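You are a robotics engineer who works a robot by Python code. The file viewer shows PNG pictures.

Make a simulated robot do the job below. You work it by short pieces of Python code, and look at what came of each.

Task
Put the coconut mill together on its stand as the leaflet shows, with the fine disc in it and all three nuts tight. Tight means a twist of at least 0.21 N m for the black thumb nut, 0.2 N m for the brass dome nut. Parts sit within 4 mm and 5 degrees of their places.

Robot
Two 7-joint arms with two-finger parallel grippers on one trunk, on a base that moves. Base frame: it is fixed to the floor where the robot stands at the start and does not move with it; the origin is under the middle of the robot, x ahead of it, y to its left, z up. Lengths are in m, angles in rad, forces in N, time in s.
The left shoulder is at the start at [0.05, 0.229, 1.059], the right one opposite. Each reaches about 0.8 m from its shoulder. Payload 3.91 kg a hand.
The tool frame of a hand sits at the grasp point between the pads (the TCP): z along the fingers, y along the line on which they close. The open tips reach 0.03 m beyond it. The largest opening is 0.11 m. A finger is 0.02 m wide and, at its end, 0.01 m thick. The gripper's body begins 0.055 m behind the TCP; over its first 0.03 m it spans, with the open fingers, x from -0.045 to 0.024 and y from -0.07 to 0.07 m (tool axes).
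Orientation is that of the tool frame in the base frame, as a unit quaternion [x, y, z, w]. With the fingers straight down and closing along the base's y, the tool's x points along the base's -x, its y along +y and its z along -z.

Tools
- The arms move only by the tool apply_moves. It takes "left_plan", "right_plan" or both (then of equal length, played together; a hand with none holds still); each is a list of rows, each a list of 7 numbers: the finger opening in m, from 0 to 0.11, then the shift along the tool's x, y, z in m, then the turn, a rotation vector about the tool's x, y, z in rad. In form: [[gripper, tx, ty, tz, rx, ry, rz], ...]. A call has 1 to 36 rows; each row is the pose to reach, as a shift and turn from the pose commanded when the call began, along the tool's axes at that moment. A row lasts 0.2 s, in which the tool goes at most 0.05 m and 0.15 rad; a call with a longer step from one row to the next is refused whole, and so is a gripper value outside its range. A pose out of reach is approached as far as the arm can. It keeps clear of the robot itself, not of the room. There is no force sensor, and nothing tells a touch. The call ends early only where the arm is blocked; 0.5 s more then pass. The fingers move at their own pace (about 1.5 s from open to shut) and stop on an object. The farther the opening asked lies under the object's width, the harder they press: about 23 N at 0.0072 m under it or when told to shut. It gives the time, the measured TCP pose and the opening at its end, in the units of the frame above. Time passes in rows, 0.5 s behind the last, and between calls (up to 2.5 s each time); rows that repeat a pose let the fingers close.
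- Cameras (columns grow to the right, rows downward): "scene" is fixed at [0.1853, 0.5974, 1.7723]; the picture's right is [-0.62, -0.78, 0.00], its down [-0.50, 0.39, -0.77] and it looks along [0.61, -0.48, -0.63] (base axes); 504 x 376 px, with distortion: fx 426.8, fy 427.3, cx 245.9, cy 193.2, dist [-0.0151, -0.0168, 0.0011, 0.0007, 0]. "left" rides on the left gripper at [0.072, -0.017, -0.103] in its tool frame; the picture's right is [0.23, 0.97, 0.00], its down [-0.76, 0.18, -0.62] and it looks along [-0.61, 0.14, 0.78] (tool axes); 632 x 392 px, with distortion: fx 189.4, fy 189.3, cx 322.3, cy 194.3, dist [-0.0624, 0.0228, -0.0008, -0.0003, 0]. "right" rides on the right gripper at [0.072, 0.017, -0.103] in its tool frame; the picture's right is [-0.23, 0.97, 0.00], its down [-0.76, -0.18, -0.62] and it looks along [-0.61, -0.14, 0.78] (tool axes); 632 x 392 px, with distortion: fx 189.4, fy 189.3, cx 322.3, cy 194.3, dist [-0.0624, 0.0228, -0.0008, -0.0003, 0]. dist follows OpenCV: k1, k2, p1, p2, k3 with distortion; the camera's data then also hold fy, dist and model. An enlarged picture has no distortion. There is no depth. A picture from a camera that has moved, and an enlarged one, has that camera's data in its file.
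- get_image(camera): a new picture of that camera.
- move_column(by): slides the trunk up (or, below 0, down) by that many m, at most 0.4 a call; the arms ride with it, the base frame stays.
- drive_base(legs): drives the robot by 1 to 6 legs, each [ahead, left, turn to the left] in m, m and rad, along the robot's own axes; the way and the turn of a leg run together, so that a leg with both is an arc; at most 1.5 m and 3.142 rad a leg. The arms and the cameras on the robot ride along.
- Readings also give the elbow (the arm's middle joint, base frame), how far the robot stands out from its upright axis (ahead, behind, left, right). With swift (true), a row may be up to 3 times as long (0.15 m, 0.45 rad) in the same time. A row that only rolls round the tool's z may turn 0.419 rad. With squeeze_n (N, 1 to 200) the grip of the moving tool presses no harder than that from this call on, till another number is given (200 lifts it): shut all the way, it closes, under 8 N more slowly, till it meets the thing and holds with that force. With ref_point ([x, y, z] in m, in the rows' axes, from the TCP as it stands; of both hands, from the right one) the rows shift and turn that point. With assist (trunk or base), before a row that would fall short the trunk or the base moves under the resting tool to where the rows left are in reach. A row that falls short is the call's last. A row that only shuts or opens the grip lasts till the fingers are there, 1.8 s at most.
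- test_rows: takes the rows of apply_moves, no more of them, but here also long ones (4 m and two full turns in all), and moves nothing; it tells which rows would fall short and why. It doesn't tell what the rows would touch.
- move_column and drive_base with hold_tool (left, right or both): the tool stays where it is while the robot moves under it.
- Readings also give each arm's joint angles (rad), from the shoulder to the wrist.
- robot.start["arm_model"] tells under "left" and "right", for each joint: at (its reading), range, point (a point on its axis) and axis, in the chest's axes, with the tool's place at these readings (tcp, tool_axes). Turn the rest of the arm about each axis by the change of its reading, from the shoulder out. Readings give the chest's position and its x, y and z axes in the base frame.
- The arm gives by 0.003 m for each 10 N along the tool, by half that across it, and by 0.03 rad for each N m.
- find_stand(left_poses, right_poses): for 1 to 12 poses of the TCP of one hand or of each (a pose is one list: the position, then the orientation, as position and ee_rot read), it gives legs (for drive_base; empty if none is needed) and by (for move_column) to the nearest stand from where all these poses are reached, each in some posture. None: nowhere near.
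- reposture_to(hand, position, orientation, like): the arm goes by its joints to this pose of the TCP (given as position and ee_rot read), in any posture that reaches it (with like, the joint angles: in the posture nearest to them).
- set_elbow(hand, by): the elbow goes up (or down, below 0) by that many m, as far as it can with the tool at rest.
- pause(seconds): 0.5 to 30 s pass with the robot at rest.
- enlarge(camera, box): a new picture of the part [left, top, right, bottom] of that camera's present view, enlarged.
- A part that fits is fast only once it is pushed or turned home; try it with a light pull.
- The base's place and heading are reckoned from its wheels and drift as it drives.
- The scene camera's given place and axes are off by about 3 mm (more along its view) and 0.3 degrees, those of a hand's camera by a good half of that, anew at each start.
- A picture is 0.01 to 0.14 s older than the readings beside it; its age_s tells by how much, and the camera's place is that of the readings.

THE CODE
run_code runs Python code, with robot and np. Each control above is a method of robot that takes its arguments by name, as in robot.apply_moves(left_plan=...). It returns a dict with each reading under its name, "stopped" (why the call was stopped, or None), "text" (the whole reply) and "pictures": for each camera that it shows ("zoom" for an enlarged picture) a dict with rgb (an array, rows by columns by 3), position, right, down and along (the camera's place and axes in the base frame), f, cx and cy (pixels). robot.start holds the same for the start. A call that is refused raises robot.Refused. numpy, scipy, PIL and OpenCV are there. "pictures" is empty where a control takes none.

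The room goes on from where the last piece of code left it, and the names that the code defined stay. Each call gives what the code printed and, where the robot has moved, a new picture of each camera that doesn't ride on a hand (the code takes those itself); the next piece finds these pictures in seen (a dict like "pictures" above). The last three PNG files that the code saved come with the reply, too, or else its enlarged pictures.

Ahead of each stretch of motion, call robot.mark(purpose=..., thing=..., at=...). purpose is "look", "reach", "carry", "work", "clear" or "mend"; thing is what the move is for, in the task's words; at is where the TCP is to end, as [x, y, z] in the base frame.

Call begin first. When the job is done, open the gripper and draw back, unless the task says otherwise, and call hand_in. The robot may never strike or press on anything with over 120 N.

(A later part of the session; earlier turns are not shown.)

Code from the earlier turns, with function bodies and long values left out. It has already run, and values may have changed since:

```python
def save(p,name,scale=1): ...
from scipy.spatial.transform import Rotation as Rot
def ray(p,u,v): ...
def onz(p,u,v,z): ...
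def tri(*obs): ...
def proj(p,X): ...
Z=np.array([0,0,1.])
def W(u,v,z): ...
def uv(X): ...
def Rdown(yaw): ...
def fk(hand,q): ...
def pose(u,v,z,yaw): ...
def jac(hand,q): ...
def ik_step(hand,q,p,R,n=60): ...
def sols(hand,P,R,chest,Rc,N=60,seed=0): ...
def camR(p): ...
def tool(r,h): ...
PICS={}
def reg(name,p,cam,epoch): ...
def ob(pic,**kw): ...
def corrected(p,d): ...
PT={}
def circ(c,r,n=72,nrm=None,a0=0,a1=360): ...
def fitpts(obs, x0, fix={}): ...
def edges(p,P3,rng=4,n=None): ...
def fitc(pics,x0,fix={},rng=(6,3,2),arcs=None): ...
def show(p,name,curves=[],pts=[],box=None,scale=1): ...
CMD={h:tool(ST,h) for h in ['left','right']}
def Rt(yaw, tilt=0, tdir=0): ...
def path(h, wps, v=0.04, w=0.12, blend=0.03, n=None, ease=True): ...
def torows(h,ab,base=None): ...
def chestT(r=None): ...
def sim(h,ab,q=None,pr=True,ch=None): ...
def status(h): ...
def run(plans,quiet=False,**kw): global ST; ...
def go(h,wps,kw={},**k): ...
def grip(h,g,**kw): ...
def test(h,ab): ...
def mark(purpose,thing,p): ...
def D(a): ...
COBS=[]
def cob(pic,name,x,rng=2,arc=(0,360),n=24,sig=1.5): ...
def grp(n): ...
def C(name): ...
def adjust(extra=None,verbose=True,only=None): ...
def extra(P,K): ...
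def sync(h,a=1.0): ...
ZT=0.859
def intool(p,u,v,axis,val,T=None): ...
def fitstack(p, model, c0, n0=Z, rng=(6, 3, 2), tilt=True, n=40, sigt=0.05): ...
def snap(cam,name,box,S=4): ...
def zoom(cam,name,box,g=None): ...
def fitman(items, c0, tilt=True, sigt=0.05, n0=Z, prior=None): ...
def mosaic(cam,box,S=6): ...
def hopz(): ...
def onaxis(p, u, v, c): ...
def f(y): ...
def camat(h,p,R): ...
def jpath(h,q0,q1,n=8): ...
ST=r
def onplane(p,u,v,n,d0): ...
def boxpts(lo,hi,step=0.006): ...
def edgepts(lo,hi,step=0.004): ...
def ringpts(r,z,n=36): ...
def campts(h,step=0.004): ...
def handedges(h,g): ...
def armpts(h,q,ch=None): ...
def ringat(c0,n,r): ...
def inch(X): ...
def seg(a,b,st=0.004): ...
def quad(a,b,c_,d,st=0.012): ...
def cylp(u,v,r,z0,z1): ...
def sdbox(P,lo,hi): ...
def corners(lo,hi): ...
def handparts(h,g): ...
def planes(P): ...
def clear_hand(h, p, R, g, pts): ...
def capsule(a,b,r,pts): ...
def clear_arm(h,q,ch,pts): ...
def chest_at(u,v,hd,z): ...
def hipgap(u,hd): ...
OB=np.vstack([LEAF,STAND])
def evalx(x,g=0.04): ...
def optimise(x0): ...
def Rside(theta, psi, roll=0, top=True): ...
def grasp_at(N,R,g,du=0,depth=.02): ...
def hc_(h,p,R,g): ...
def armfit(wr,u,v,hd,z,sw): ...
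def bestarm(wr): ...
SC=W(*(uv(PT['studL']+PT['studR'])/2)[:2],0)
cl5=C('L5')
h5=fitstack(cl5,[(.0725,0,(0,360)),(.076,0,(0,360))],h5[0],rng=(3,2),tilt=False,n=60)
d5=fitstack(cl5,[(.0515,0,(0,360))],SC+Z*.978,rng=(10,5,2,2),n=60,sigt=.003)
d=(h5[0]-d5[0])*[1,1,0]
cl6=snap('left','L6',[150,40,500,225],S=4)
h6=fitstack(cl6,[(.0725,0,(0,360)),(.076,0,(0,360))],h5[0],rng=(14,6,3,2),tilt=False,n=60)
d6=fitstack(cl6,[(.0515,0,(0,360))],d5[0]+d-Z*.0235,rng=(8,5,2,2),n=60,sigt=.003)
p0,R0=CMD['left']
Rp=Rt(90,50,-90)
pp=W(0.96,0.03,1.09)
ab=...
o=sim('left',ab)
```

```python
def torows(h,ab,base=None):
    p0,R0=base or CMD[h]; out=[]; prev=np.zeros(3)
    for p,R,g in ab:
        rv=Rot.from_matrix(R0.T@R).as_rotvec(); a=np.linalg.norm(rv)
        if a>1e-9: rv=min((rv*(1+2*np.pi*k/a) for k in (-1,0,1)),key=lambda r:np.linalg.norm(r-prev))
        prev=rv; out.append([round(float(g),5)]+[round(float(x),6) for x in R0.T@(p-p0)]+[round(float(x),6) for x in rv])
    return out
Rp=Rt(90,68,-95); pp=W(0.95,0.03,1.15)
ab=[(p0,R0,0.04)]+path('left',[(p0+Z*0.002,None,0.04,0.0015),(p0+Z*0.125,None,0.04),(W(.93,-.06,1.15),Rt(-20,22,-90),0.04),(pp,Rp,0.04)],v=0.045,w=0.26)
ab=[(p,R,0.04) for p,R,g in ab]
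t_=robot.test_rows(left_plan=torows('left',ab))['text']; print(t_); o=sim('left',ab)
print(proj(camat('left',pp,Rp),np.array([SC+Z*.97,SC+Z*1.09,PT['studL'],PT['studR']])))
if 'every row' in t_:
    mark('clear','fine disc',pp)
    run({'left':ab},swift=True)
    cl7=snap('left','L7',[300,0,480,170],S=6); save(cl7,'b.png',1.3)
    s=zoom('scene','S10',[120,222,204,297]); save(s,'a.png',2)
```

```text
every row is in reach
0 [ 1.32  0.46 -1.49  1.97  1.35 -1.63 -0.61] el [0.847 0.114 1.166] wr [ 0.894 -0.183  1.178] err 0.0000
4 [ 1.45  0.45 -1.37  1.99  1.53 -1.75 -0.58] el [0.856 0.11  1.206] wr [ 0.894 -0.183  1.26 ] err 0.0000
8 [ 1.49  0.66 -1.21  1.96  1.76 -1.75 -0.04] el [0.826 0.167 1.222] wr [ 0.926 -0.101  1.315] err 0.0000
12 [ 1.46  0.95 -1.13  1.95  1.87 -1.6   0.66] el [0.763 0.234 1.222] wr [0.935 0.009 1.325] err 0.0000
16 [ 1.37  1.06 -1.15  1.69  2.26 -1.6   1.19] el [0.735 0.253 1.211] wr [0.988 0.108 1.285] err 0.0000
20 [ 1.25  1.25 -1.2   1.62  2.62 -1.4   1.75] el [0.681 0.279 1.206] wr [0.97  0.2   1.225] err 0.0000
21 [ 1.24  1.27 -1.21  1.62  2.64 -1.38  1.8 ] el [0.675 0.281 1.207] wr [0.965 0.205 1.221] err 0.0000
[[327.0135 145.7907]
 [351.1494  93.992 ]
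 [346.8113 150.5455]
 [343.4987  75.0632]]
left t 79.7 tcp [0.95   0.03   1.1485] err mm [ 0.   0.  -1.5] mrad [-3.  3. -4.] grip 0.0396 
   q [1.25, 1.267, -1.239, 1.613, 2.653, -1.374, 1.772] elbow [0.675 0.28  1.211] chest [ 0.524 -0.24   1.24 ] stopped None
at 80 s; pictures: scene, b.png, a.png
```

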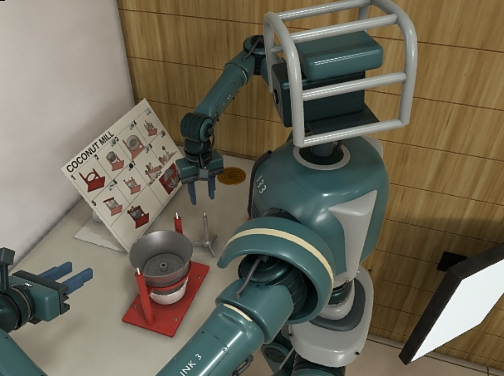

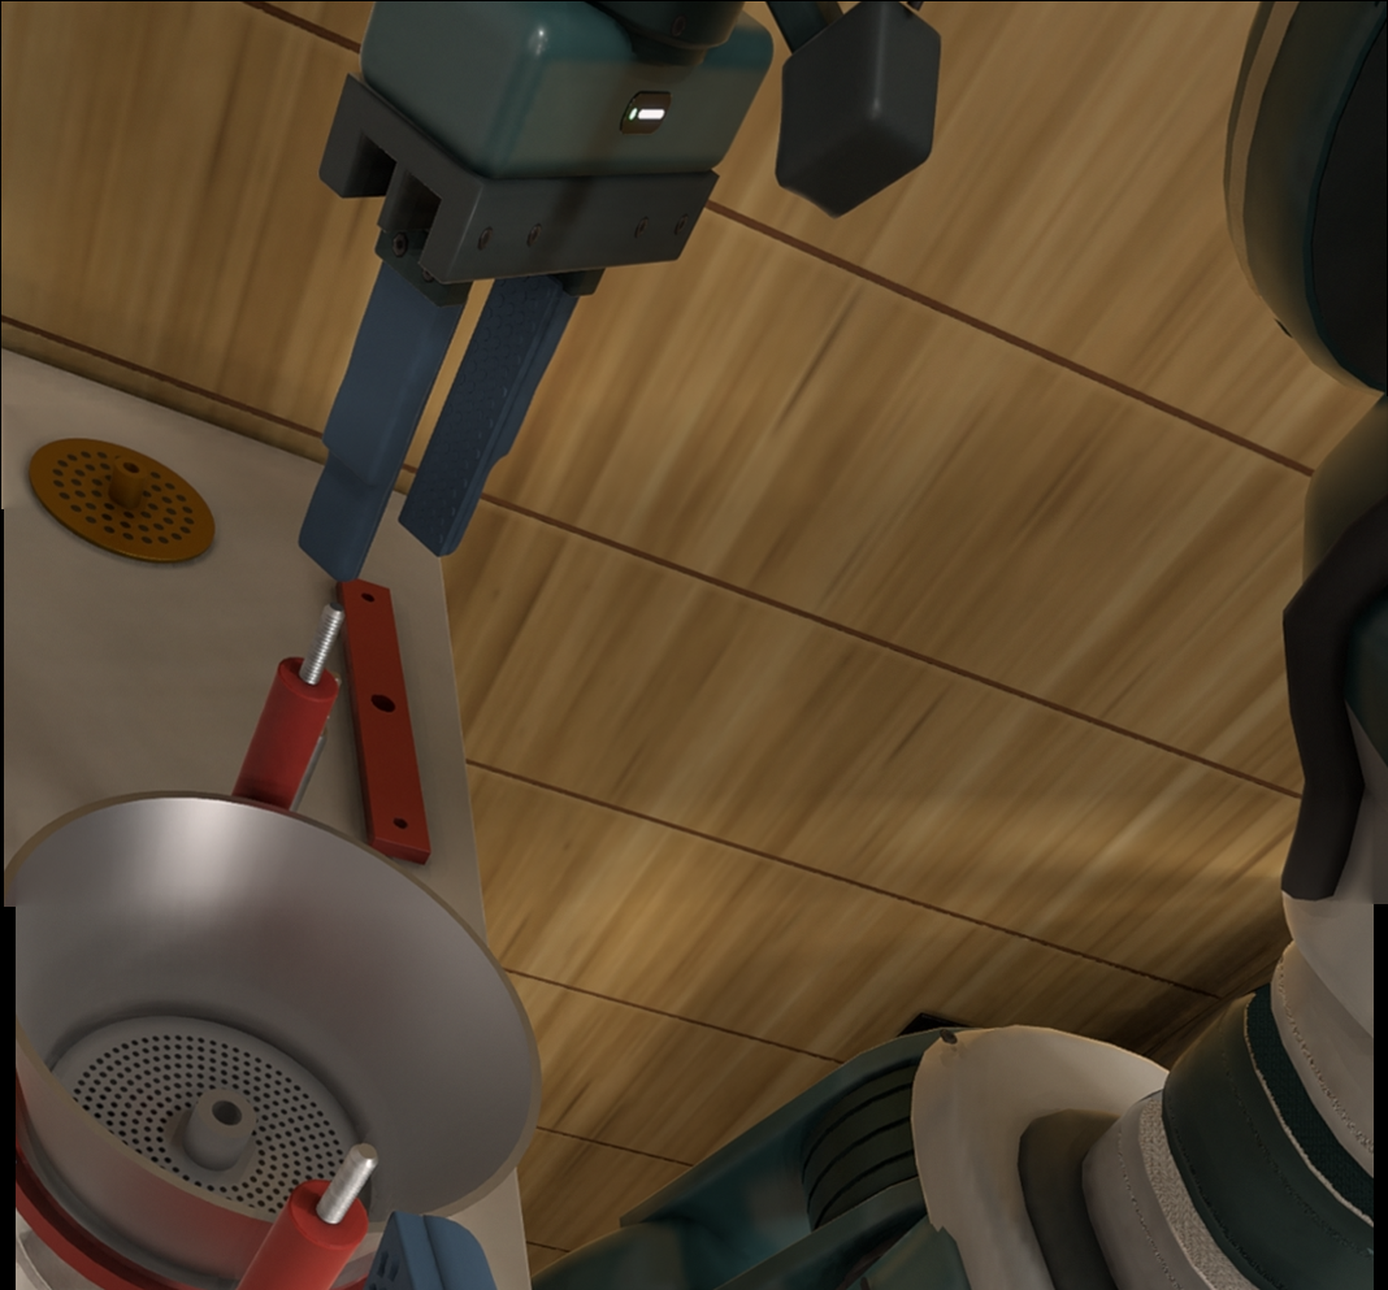

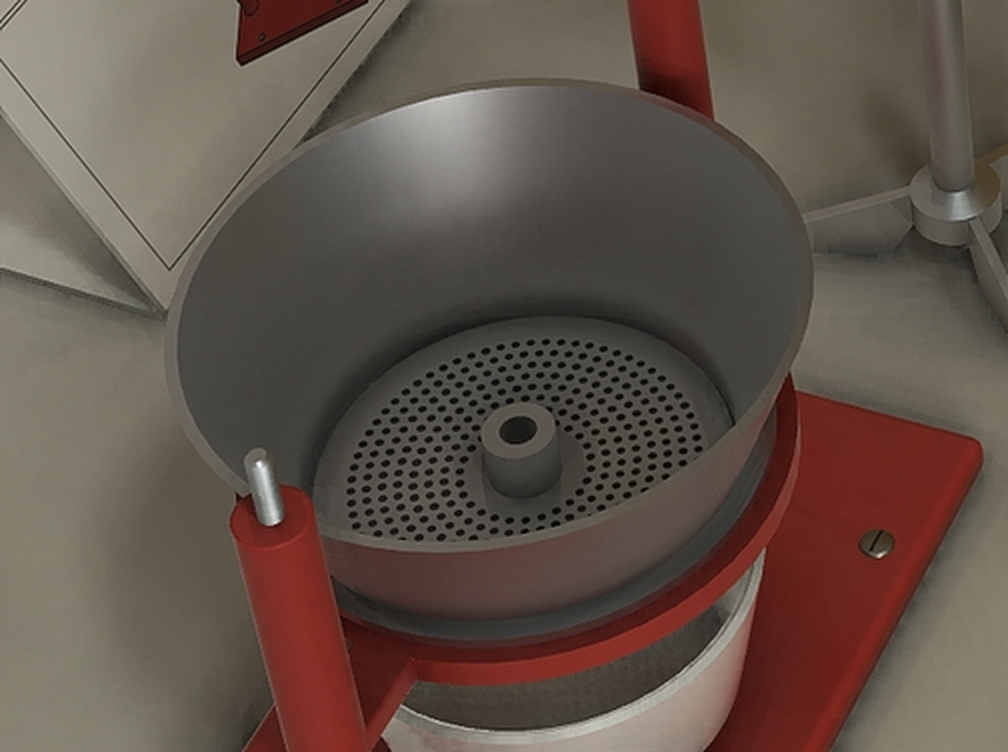

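```python
k=1/1.3
ob('L7',hub=(227*k,1112*k),studL=(365*k,1153*k,1.5),studR=(334*k,608*k,1.5),bh1=(368*k,597*k),bh2=(383*k,703*k),bh3=(400*k,823*k),coarse=(130*k,467*k))
ob('S10',hub=(518/2,429/2,.8),studL=(257/2,455/2),sNR=(876/2,544/2))
adjust(extra,only=['studL','studR','hub','rtip','bh1','bh2','bh3'])
ST=robot.start if False else ST
status('right'); sync('right',0.6)
RT=W(*uv(PT['rtip'])[:2],0); Rg=Rt(-45)
mark('reach','rotor',RT+Z*0.97)
go('right',[(RT+Z*1.035,Rg,0.04),(RT+Z*0.97,Rg,0.028)],v=0.03)
c10=snap('right','R10',[260,70,385,215],S=6); save(c10,'b.png',1.3)
t,R=tool(ST,'right'); print('shaft in tool',R.T@(PT['rtip']-t))
```

```text
rms 0.6 cost 52.7
  big ('R1', 'sNL', 1801, 39, 1.2) [-2.0913  3.5933]
  big ('R3', 'bl1', 1283, 845, 2) [-0.1134  3.1428]
left [-0.5 -0.3  0.1 -1.2  1.2  0.5]
right [-0.4 -1.7 -2.2 -1.8  0.3 -1.3]
scene [ 6.9  7.9 -0.2  3.4 -6.1 -4.6]
 pd L7 [-0.5  0.  -0.2 -1.2 -0.8  0. ]
 pd R1 [-0.3 -0.6 -0.4 -0.6  0.1 -0.9]
 pd R2 [ 0.  -0.9  0.1  1.   0.4  1. ]
 pd R3 [-0.   0.5  0.7 -2.3 -0.6  0.3]
 pd R7 [ 0.1  0.   0.   0.9  0.7 -0.9]
 pd R9 [ 0.1  0.3 -1.2 -0.8 -0.4 -0.8]
bh1 [ 0.7815 -0.6887  0.8685]
bh2 [ 0.7767 -0.5949  0.8685]
bh3 [ 0.7718 -0.501   0.8685]
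hub [ 0.8909 -0.1821  0.9747]
rtip [ 0.8629 -0.3697  0.9975]
studL [ 0.8917 -0.0893  1.0654]
studR [ 0.893  -0.2771  1.0653]
right t 79.7 tcp [ 0.8659 -0.3709  1.0682] err mm [ 2.7 -0.9 -1.8] mrad [-2.  1.  1.] grip 0.0398 
   q [1.984, 0.716, -1.951, 2.229, -1.382, 1.307, -0.915] elbow [ 0.809 -0.655  1.33 ] chest [ 0.524 -0.24   1.24 ] stopped None
right t 81.3 tcp [ 0.8623 -0.3681  0.9708] err mm [-0.6  1.7  0.8] mrad [-3.  3.  1.] grip 0.0283 
   q [1.792, 0.648, -2.101, 2.199, -1.658, 1.15, -0.822] elbow [ 0.833 -0.64   1.285] chest [ 0.524 -0.241  1.238] stopped None
shaft in tool [-0.0016 -0.0008 -0.0267]
at 81 s; pictures: scene, b.png
```

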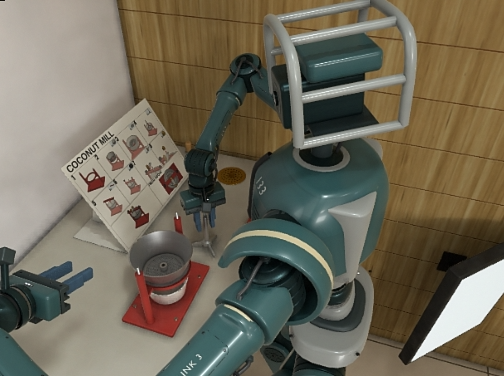

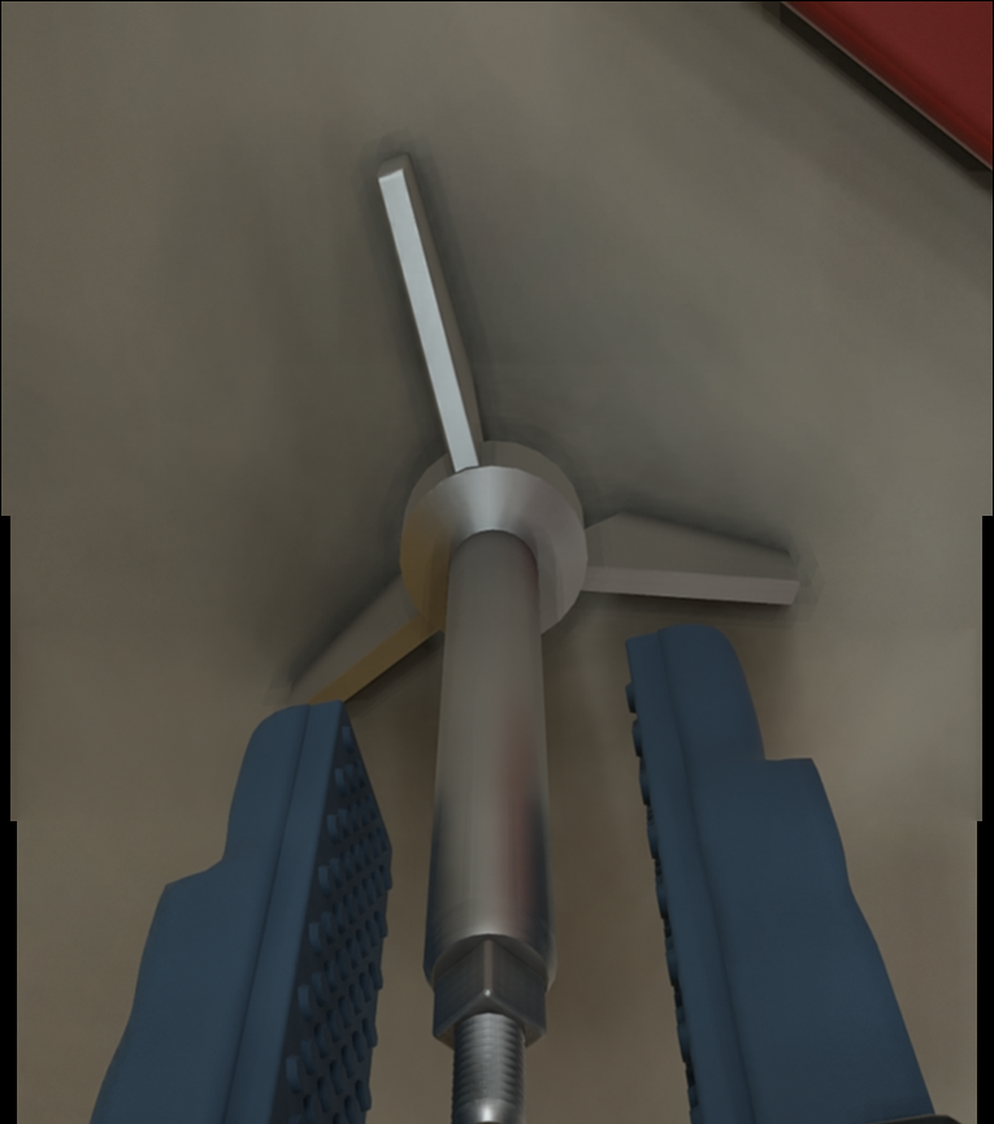

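```python
c10=C('R10'); k=1/1.3
print('shaft r',onaxis(c10,436*k,800*k,uv(RT)),onaxis(c10,549*k,800*k,uv(RT)),'hub r',onaxis(c10,400*k,550*k,uv(RT)),onaxis(c10,587*k,550*k,uv(RT)))
print('square',[onaxis(c10,u*k,v*k,uv(RT)) for u,v in [(433,1030),(546,1030)]])
run({'right':[(*CMD['right'],0.0)]*3})
p0,R0=CMD['right']; off=p0-(RT+Z*ZT)
HB=W(.8920,-.1830,0); Rp=Rt(-45+12.3)
mark('carry','rotor',HB+Z*0.957+off)
ab=path('right',[(p0+Z*0.13,),(W(.862,-.32,1.085)+off,),(W(.885,-.2,1.085)+off,Rp),(HB+Z*1.04+off,),(HB+Z*0.987+off,None,None,0.025)],v=0.035,blend=0.03); print(test('right',ab))
print('min base z near post',min(uv(a[0]-off)[2] for a in ab if np.linalg.norm((a[0]-off-PT['studR'])[:2])<.062))
run({'right':ab})
c11=snap('right','R11',[190,20,470,215],S=6); save(c11,'b.png')
s=zoom('scene','S11',[130,222,200,290]); save(s,'a.png',2)
l=zoom('left','L11',[290,95,370,165]); save(l,'c.png',2)
```

```text
shaft r (np.float64(0.9488073861981174), array(-0.0045)) (np.float64(0.9489530712748362), array(0.0073)) hub r (np.float64(0.8878145246053439), array(-0.0116)) (np.float64(0.8881380166315314), array(0.0141))
square [(np.float64(0.9847447300471437), array(-0.0034)), (np.float64(0.9847949727610533), array(0.0061))]
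right t 82.4 tcp [ 0.8634 -0.3678  0.9702] err mm [0.5 2.  0.2] mrad [-3.  3.  1.] grip 0.0117 
   q [1.792, 0.651, -2.103, 2.199, -1.658, 1.15, -0.826] elbow [ 0.83  -0.64   1.284] chest [ 0.524 -0.241  1.238] stopped None
every row is in reach
min base z near post 1.0794575651930987
right t 86.0 tcp [ 0.8903 -0.1797  1.0979] err mm [-1.7  3.3 -0.1] mrad [-2. -3. -1.] grip 0.0117 
   q [1.969, 0.084, -1.813, 1.723, -1.201, 1.323, -1.016] elbow [ 0.865 -0.469  1.357] chest [ 0.524 -0.241  1.238] stopped None
at 86 s; pictures: scene, b.png, a.png, c.png
```

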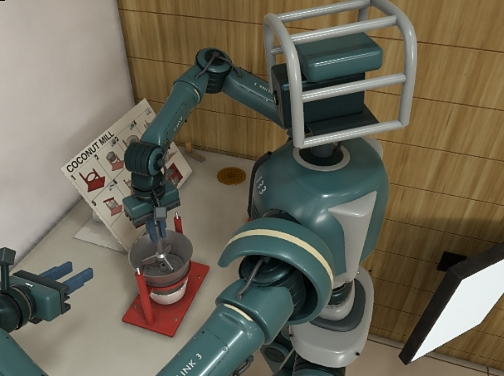

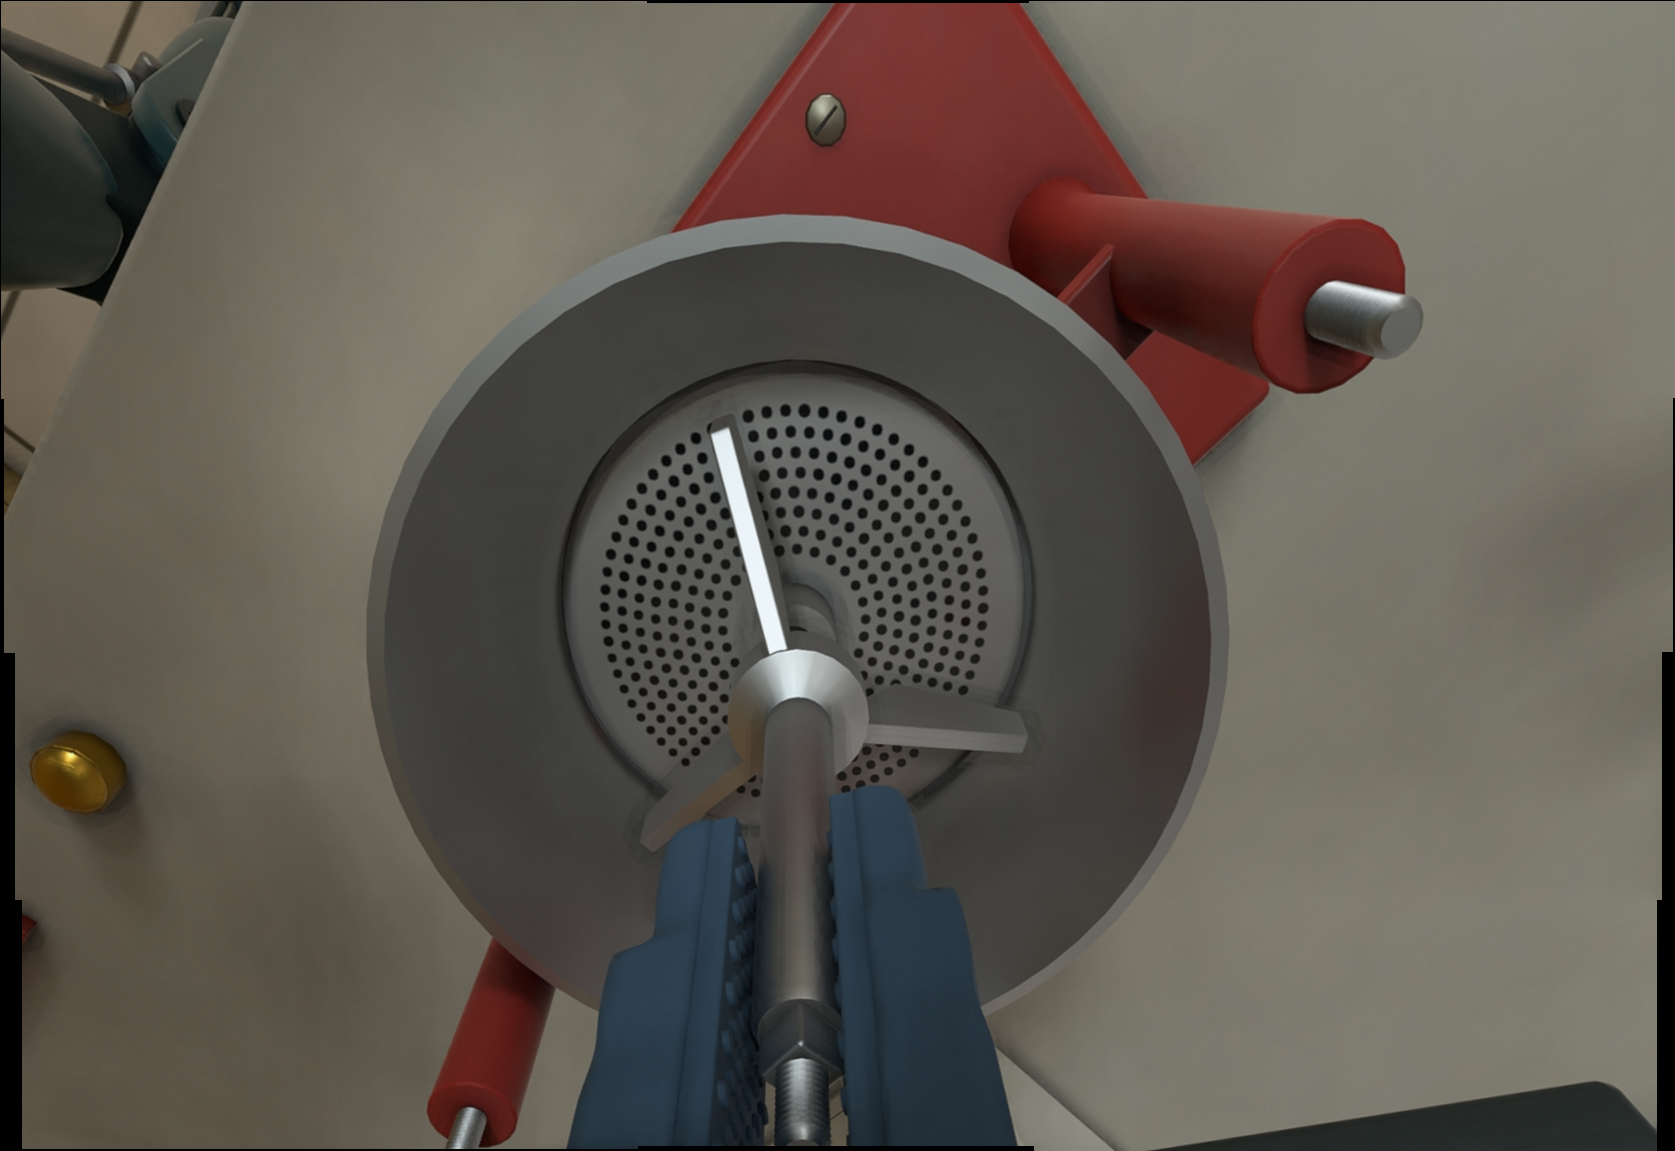

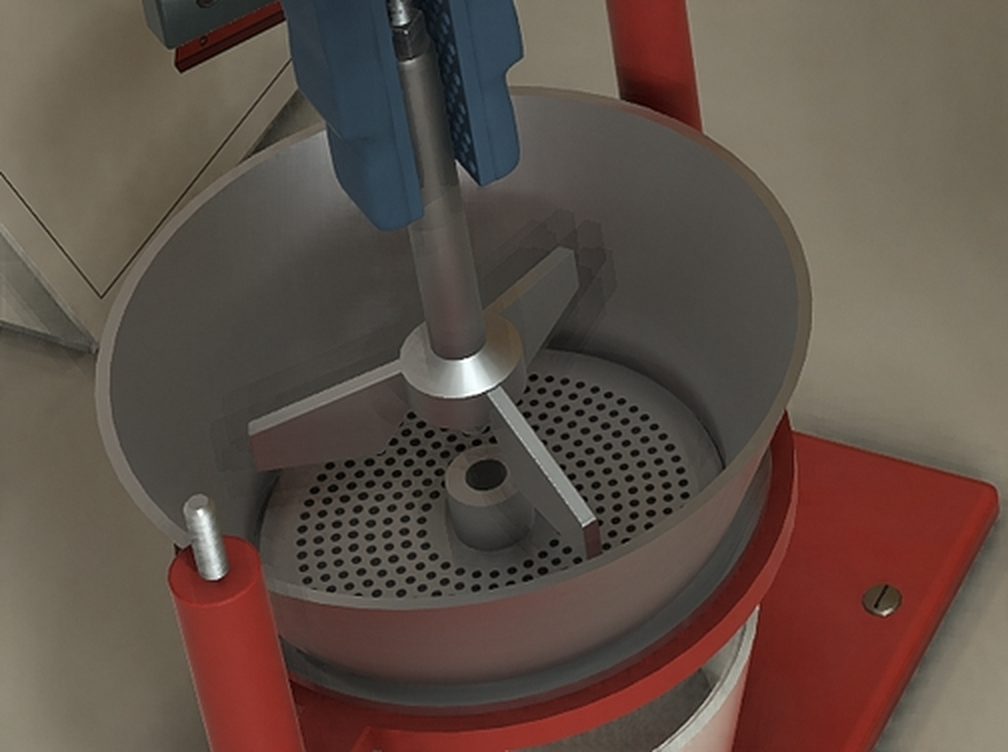

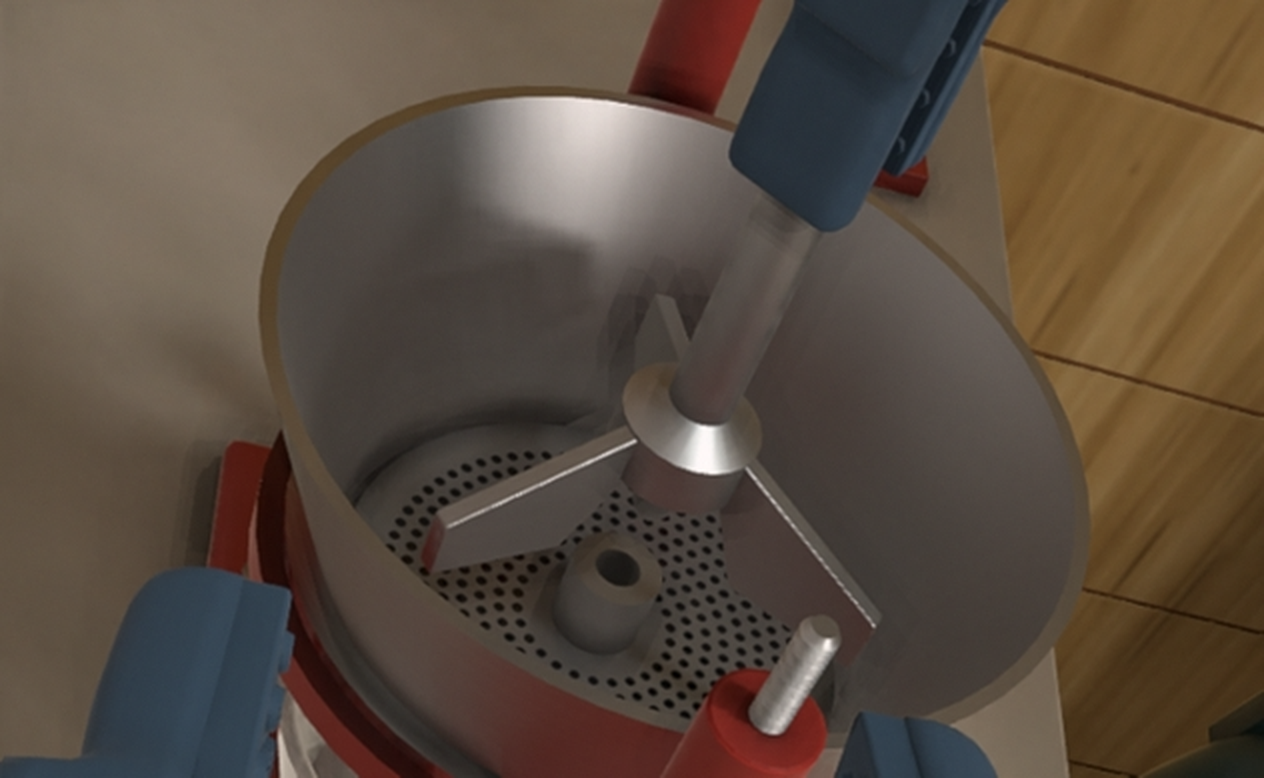

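```python
PICS['L11']['grp']='L7'
ob('R11',studL=(1402,327),sNL=(826,119))
ob('L11',hub=(618/2,567/2,.8),studL=(820/2,627/2,1)); ob('S11',hub=(486/2,473/2,.8),studL=(196/2,502/2,1),sNR=(882/2,600/2,1))
x,e=fitc([C('R11')],[.8925,-.183,1.0175,.076],fix={3:.076},rng=(8,4,2)); print(x,e); cob('R11','rim2',x)
for n in ['L11','S10']:
    y,e=fitc([C(n)],x,fix={3:.076,2:x[2]},rng=(4,2)); print(n,y,e); cob(n,'rim2',y)
adjust(extra,only=['studL','studR','hub','rim2'])
c11,l11,s11=C('R11'),C('L11'),C('S11')
col,e=fitpts([(c11,[(728,718),(868,718),(797,649),(745,670),(850,672)]),(l11,np.array([(623,405),(761,438),(700,473),(662,364),(645,448),(745,462)])/2),(s11,np.array([(400,358),(521,345),(460,398),(420,387),(505,382)])/2)],[.892,-.183,1.014,.0129]); print('collar',col,e)
# outer ring of holes of the disc in R11
hr,e=fitpts([(c11,[(604,590),(620,520),(653,474),(697,437),(748,416),(805,410),(860,422),(910,450),(948,489),(974,539),(983,591),(975,659),(963,689),(612,658),(634,703),(673,751),(914,753),(855,786)])],[.892,-.183,.9565,.042],fix={2:uv(PT['hub'])[2]-.015}); print('holes',hr,e)
def lat(p,u,v,c): return onaxis(p,u,v,c)[1]
for nm,p,pairs in [('R',c11,[((765,720),(833,720)),((757,1000),(840,1000))]),('L',l11,[((336,196),(370.5,201)),((375,107),(407,120))]),('S',s11,[((214,170),(242,167)),((205,120),(234,118))])]:
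    print(nm,[(round(onaxis(p,*a,col)[0],3),round((lat(p,*a,col)+lat(p,*b,col))*500,2)) for a,b in pairs])
show(l11,'a.png',[circ(W(*col[:3]),col[3],30)],pts=[PT['hub'],W(col[0],col[1],col[2]-.027)],box=[230,130,450,350],scale=4)
show(s11,'b.png',[circ(W(*col[:3]),col[3],30)],pts=[PT['hub'],W(col[0],col[1],col[2]-.027)],box=[140,110,340,300],scale=4)
```

```text
[ 0.893  -0.1828  1.0187  0.076 ] 0.043051666275981115
L11 [ 0.8937 -0.1833  1.0187  0.076 ] 0.2763658306204342
S10 [ 0.8925 -0.1827  1.0187  0.076 ] 0.15456134423028067
rms 0.99 cost 95.8
  big ('L11', 'hub', 309.0, 283.5, 0.8) [ 0.1661 -7.676 ]
  big ('L11', 'studL', 410.0, 313.5, 1) [-0.7726 -7.3649]
  big ('R1', 'sNL', 1801, 39, 1.2) [-2.5928  4.6335]
  big ('R3', 'bl1', 1283, 845, 2) [-0.2654  3.1232]
left [-0.3 -0.4  0.1 -1.5  0.9  0.7]
right [-0.6 -1.9 -2.1 -1.9  0.7 -1.1]
scene [ 7.2  8.3 -0.   3.5 -6.4 -3.9]
 pd R1 [-0.2 -0.6 -0.5 -0.9 -0.2 -0.6]
 pd R11 [-0.4  0.   0.3  0.9  0.9 -1.5]
 pd R2 [ 0.  -0.9  0.1  1.1  0.2  1. ]
 pd R3 [ 0.   0.6  0.6 -2.  -0.4  0.8]
 pd R7 [ 0.2 -0.  -0.1 -0.3  0.6 -0.2]
 pd R9 [ 0.1  0.3 -1.2 -0.7 -0.4 -0.6]
hub [ 0.8907 -0.1816  0.9746]
studL [ 0.8918 -0.0892  1.0652]
studR [ 0.8929 -0.2771  1.0652]
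rim2 [ 0.8926 -0.1829  1.0184  0.0759]
collar [ 0.8908 -0.1807  1.0129  0.0126] 0.802632457815501
holes [ 0.8914 -0.1822  0.9596  0.042 ] 0.10346363642505657
R [(np.float64(1.017), np.float64(0.2)), (np.float64(1.1), np.float64(-0.31))]
L [(np.float64(1.015), np.float64(-1.98)), (np.float64(1.052), np.float64(-1.21))]
S [(np.float64(1.02), np.float64(0.4)), (np.float64(1.051), np.float64(0.13))]
at 86 s; pictures: a.png, b.png
```

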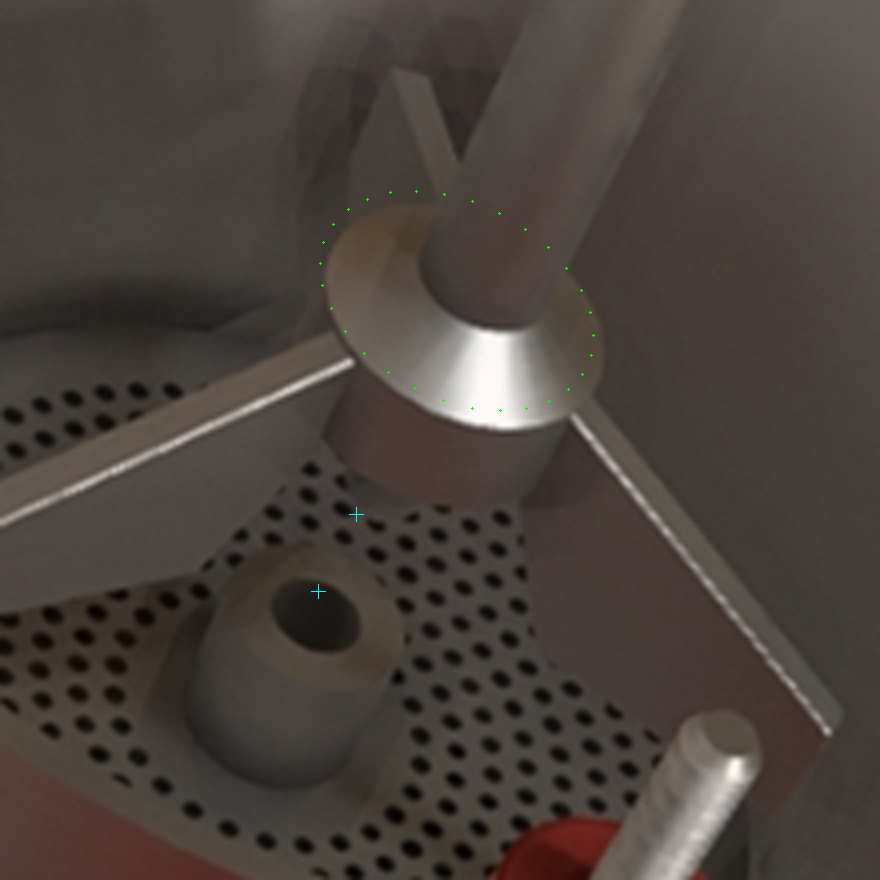

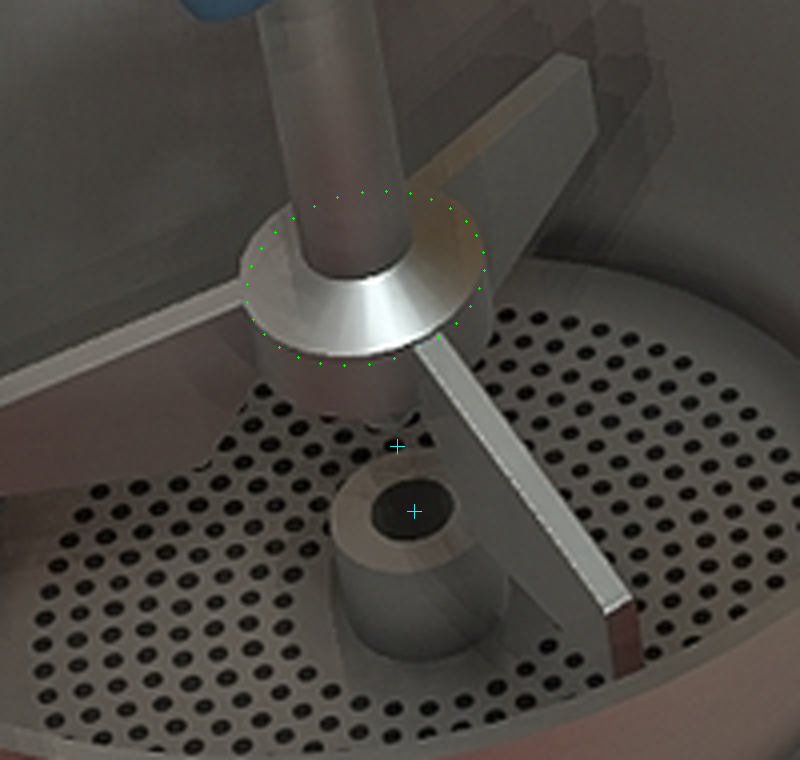

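```python
PICS['L11'].pop('grp')
ex0=extra
def extra(P,K): return ex0(P,K)+[(K['rim2'][2]-.046-P['hub'][2])/3e-4]
adjust(extra,only=['studL','studR','hub','rim2'])
c11,l11,s11=C('R11'),C('L11'),C('S11')
CP=lambda:[(c11,[(728,718),(868,718),(797,649),(745,670),(850,672)]),(l11,np.array([(623,405),(761,438),(700,473),(662,364),(645,448),(745,462)])/2),(s11,np.array([(400,358),(521,345),(460,398),(420,387),(505,382)])/2)]
col,e=fitpts(CP(),[.892,-.183,1.014,.0129]); print('collar',col,e)
hr,e=fitpts([(c11,[(604,590),(620,520),(653,474),(697,437),(748,416),(805,410),(860,422),(910,450),(948,489),(974,539),(983,591),(975,659),(963,689),(612,658),(634,703),(673,751),(914,753),(855,786)])],[.892,-.183,.9565,.042],fix={2:uv(PT['hub'])[2]-.015}); print('holes',hr,e)
for nm,p,pairs in [('R',c11,[((765,720),(833,720)),((757,1000),(840,1000))]),('L',l11,[((336,196),(370.5,201)),((375,107),(407,120))]),('S',s11,[((214,170),(242,167)),((205,120),(234,118))])]:
    print(nm,[(round(onaxis(p,*a,col)[0],3),round((lat(p,*a,col)+lat(p,*b,col))*500,2)) for a,b in pairs])
print('hub lat',lat(l11,309,283.5,col),lat(s11,243,236.5,col))
show(l11,'a.png',[circ(W(*col[:3]),col[3],30)],pts=[PT['hub'],W(col[0],col[1],col[2]-.027)],box=[230,130,450,350],scale=4)
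show(s11,'b.png',[circ(W(*col[:3]),col[3],30)],pts=[PT['hub'],W(col[0],col[1],col[2]-.027)],box=[140,110,340,300],scale=4)
```

```text
rms 0.88 cost 98.1
  big ('L11', 'hub', 309.0, 283.5, 0.8) [-1.8809 -5.6177]
  big ('L11', 'studL', 410.0, 313.5, 1) [-1.0729 -5.7291]
  big ('R1', 'sNL', 1801, 39, 1.2) [-2.4846  4.5677]
  big ('R3', 'bl1', 1283, 845, 2) [-0.2445  3.1358]
left [-0.5 -0.4 -0.  -1.8  0.8  1.4]
right [-0.7 -1.9 -2.1 -1.8  1.  -1.4]
scene [ 7.7  7.8  0.1  3.2 -6.7 -4.4]
 pd R1 [-0.2 -0.6 -0.4 -0.7 -0.1 -0.7]
 pd R11 [-0.5  0.   0.1  1.   0.9 -1.3]
 pd R2 [ 0.1 -0.9  0.1  1.   0.4  1. ]
 pd R3 [ 0.   0.5  0.6 -2.4 -0.5  0.8]
 pd R7 [ 0.2 -0.1 -0.1 -0.2  0.7 -0.4]
 pd R9 [ 0.1  0.4 -1.2 -0.7 -0.4 -0.7]
hub [ 0.8907 -0.1822  0.9735]
studL [ 0.8916 -0.0892  1.0652]
studR [ 0.8929 -0.2771  1.0651]
rim2 [ 0.8923 -0.1827  1.0191  0.0757]
collar [ 0.8905 -0.1806  1.0133  0.0126] 0.8168783729071818
holes [ 0.8915 -0.1824  0.9585  0.0422] 0.10352558638727569
R [(np.float64(1.018), np.float64(0.21)), (np.float64(1.101), np.float64(-0.31))]
L [(np.float64(1.015), np.float64(-1.82)), (np.float64(1.053), np.float64(-1.07))]
S [(np.float64(1.021), np.float64(0.42)), (np.float64(1.051), np.float64(0.15))]
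hub lat -0.0005490170044184058 -0.0005795703994801363
at 86 s; pictures: a.png, b.png
```

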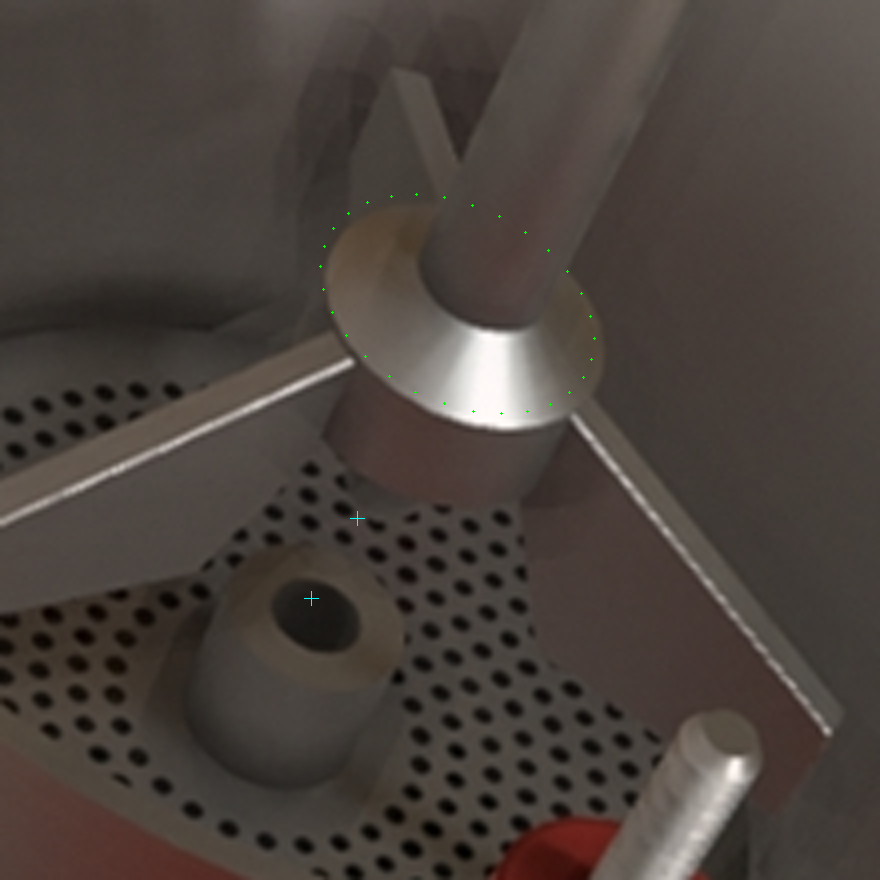

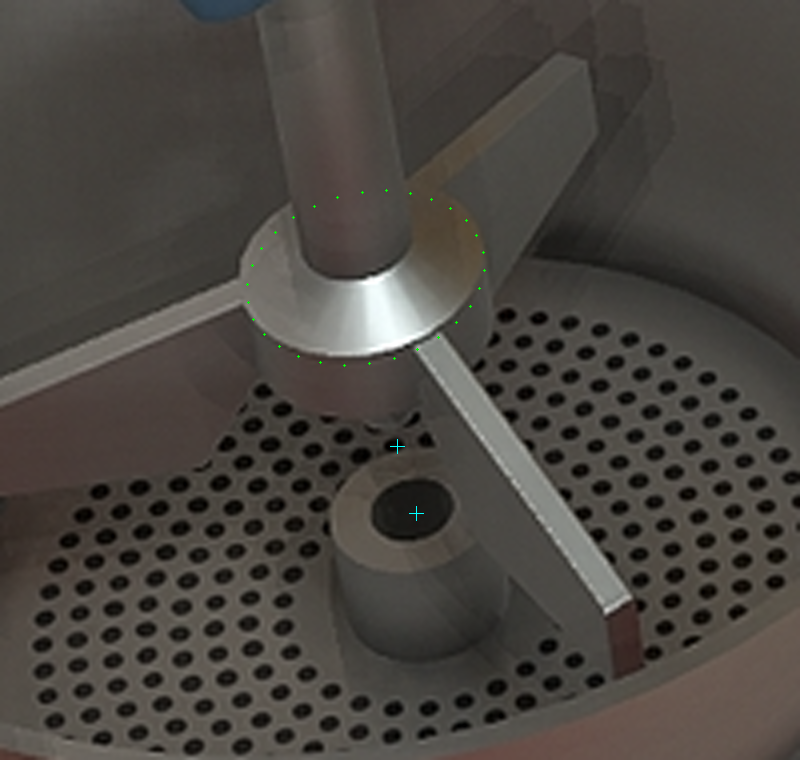

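```python
COBS[:]=[c for c in COBS if not(c[0] in('L11','S10') and c[1]=='rim2')]
adjust(extra,only=['studL','studR','hub','rim2'])
p0,R0=CMD['right']
go('right',[(p0+W(.0009,-.0024,-.009),)],v=0.006)
s=zoom('scene','S12',[145,240,185,280]); save(s,'a.png',2.5)
l=zoom('left','L12',[312,118,352,158]); save(l,'b.png',2.5)
c12=zoom('right','R12',[275,85,370,180]); save(c12,'c.png',2.5)
```

```text
rms 0.6 cost 56.0
  big ('R1', 'sNL', 1801, 39, 1.2) [-2.3534  4.067 ]
  big ('R3', 'bl1', 1283, 845, 2) [-0.1619  3.0544]
left [-0.6 -0.5  0.3 -0.7  1.1  0.5]
right [-0.6 -2.  -2.  -1.4  0.3 -1. ]
scene [ 7.1  8.3 -0.   3.4 -6.3 -4.4]
 pd R1 [-0.2 -0.6 -0.4 -0.9  0.3 -0.9]
 pd R11 [-0.5 -0.1  0.1  1.4 -0.6  0.3]
 pd R2 [ 0.  -0.9  0.2  0.8  0.4  0.9]
 pd R3 [ 0.   0.6  0.7 -2.4 -0.5  0.5]
 pd R7 [ 0.2 -0.  -0.1  0.2  0.9 -0.8]
 pd R9 [ 0.1  0.3 -1.3 -0.8 -0.3 -1. ]
hub [ 0.8908 -0.1818  0.9744]
studL [ 0.8917 -0.0891  1.0651]
studR [ 0.8929 -0.277   1.065 ]
rim2 [ 0.8914 -0.1822  1.0204  0.075 ]
right t 87.1 tcp [ 0.8921 -0.1839  1.0887] err mm [-0.8  1.5 -0.3] mrad [-2. -3. -1.] grip 0.0117 
   q [1.955, 0.093, -1.827, 1.731, -1.218, 1.309, -1.016] elbow [ 0.866 -0.476  1.35 ] chest [ 0.524 -0.241  1.238] stopped None
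at 87 s; pictures: scene, a.png, b.png, c.png
```

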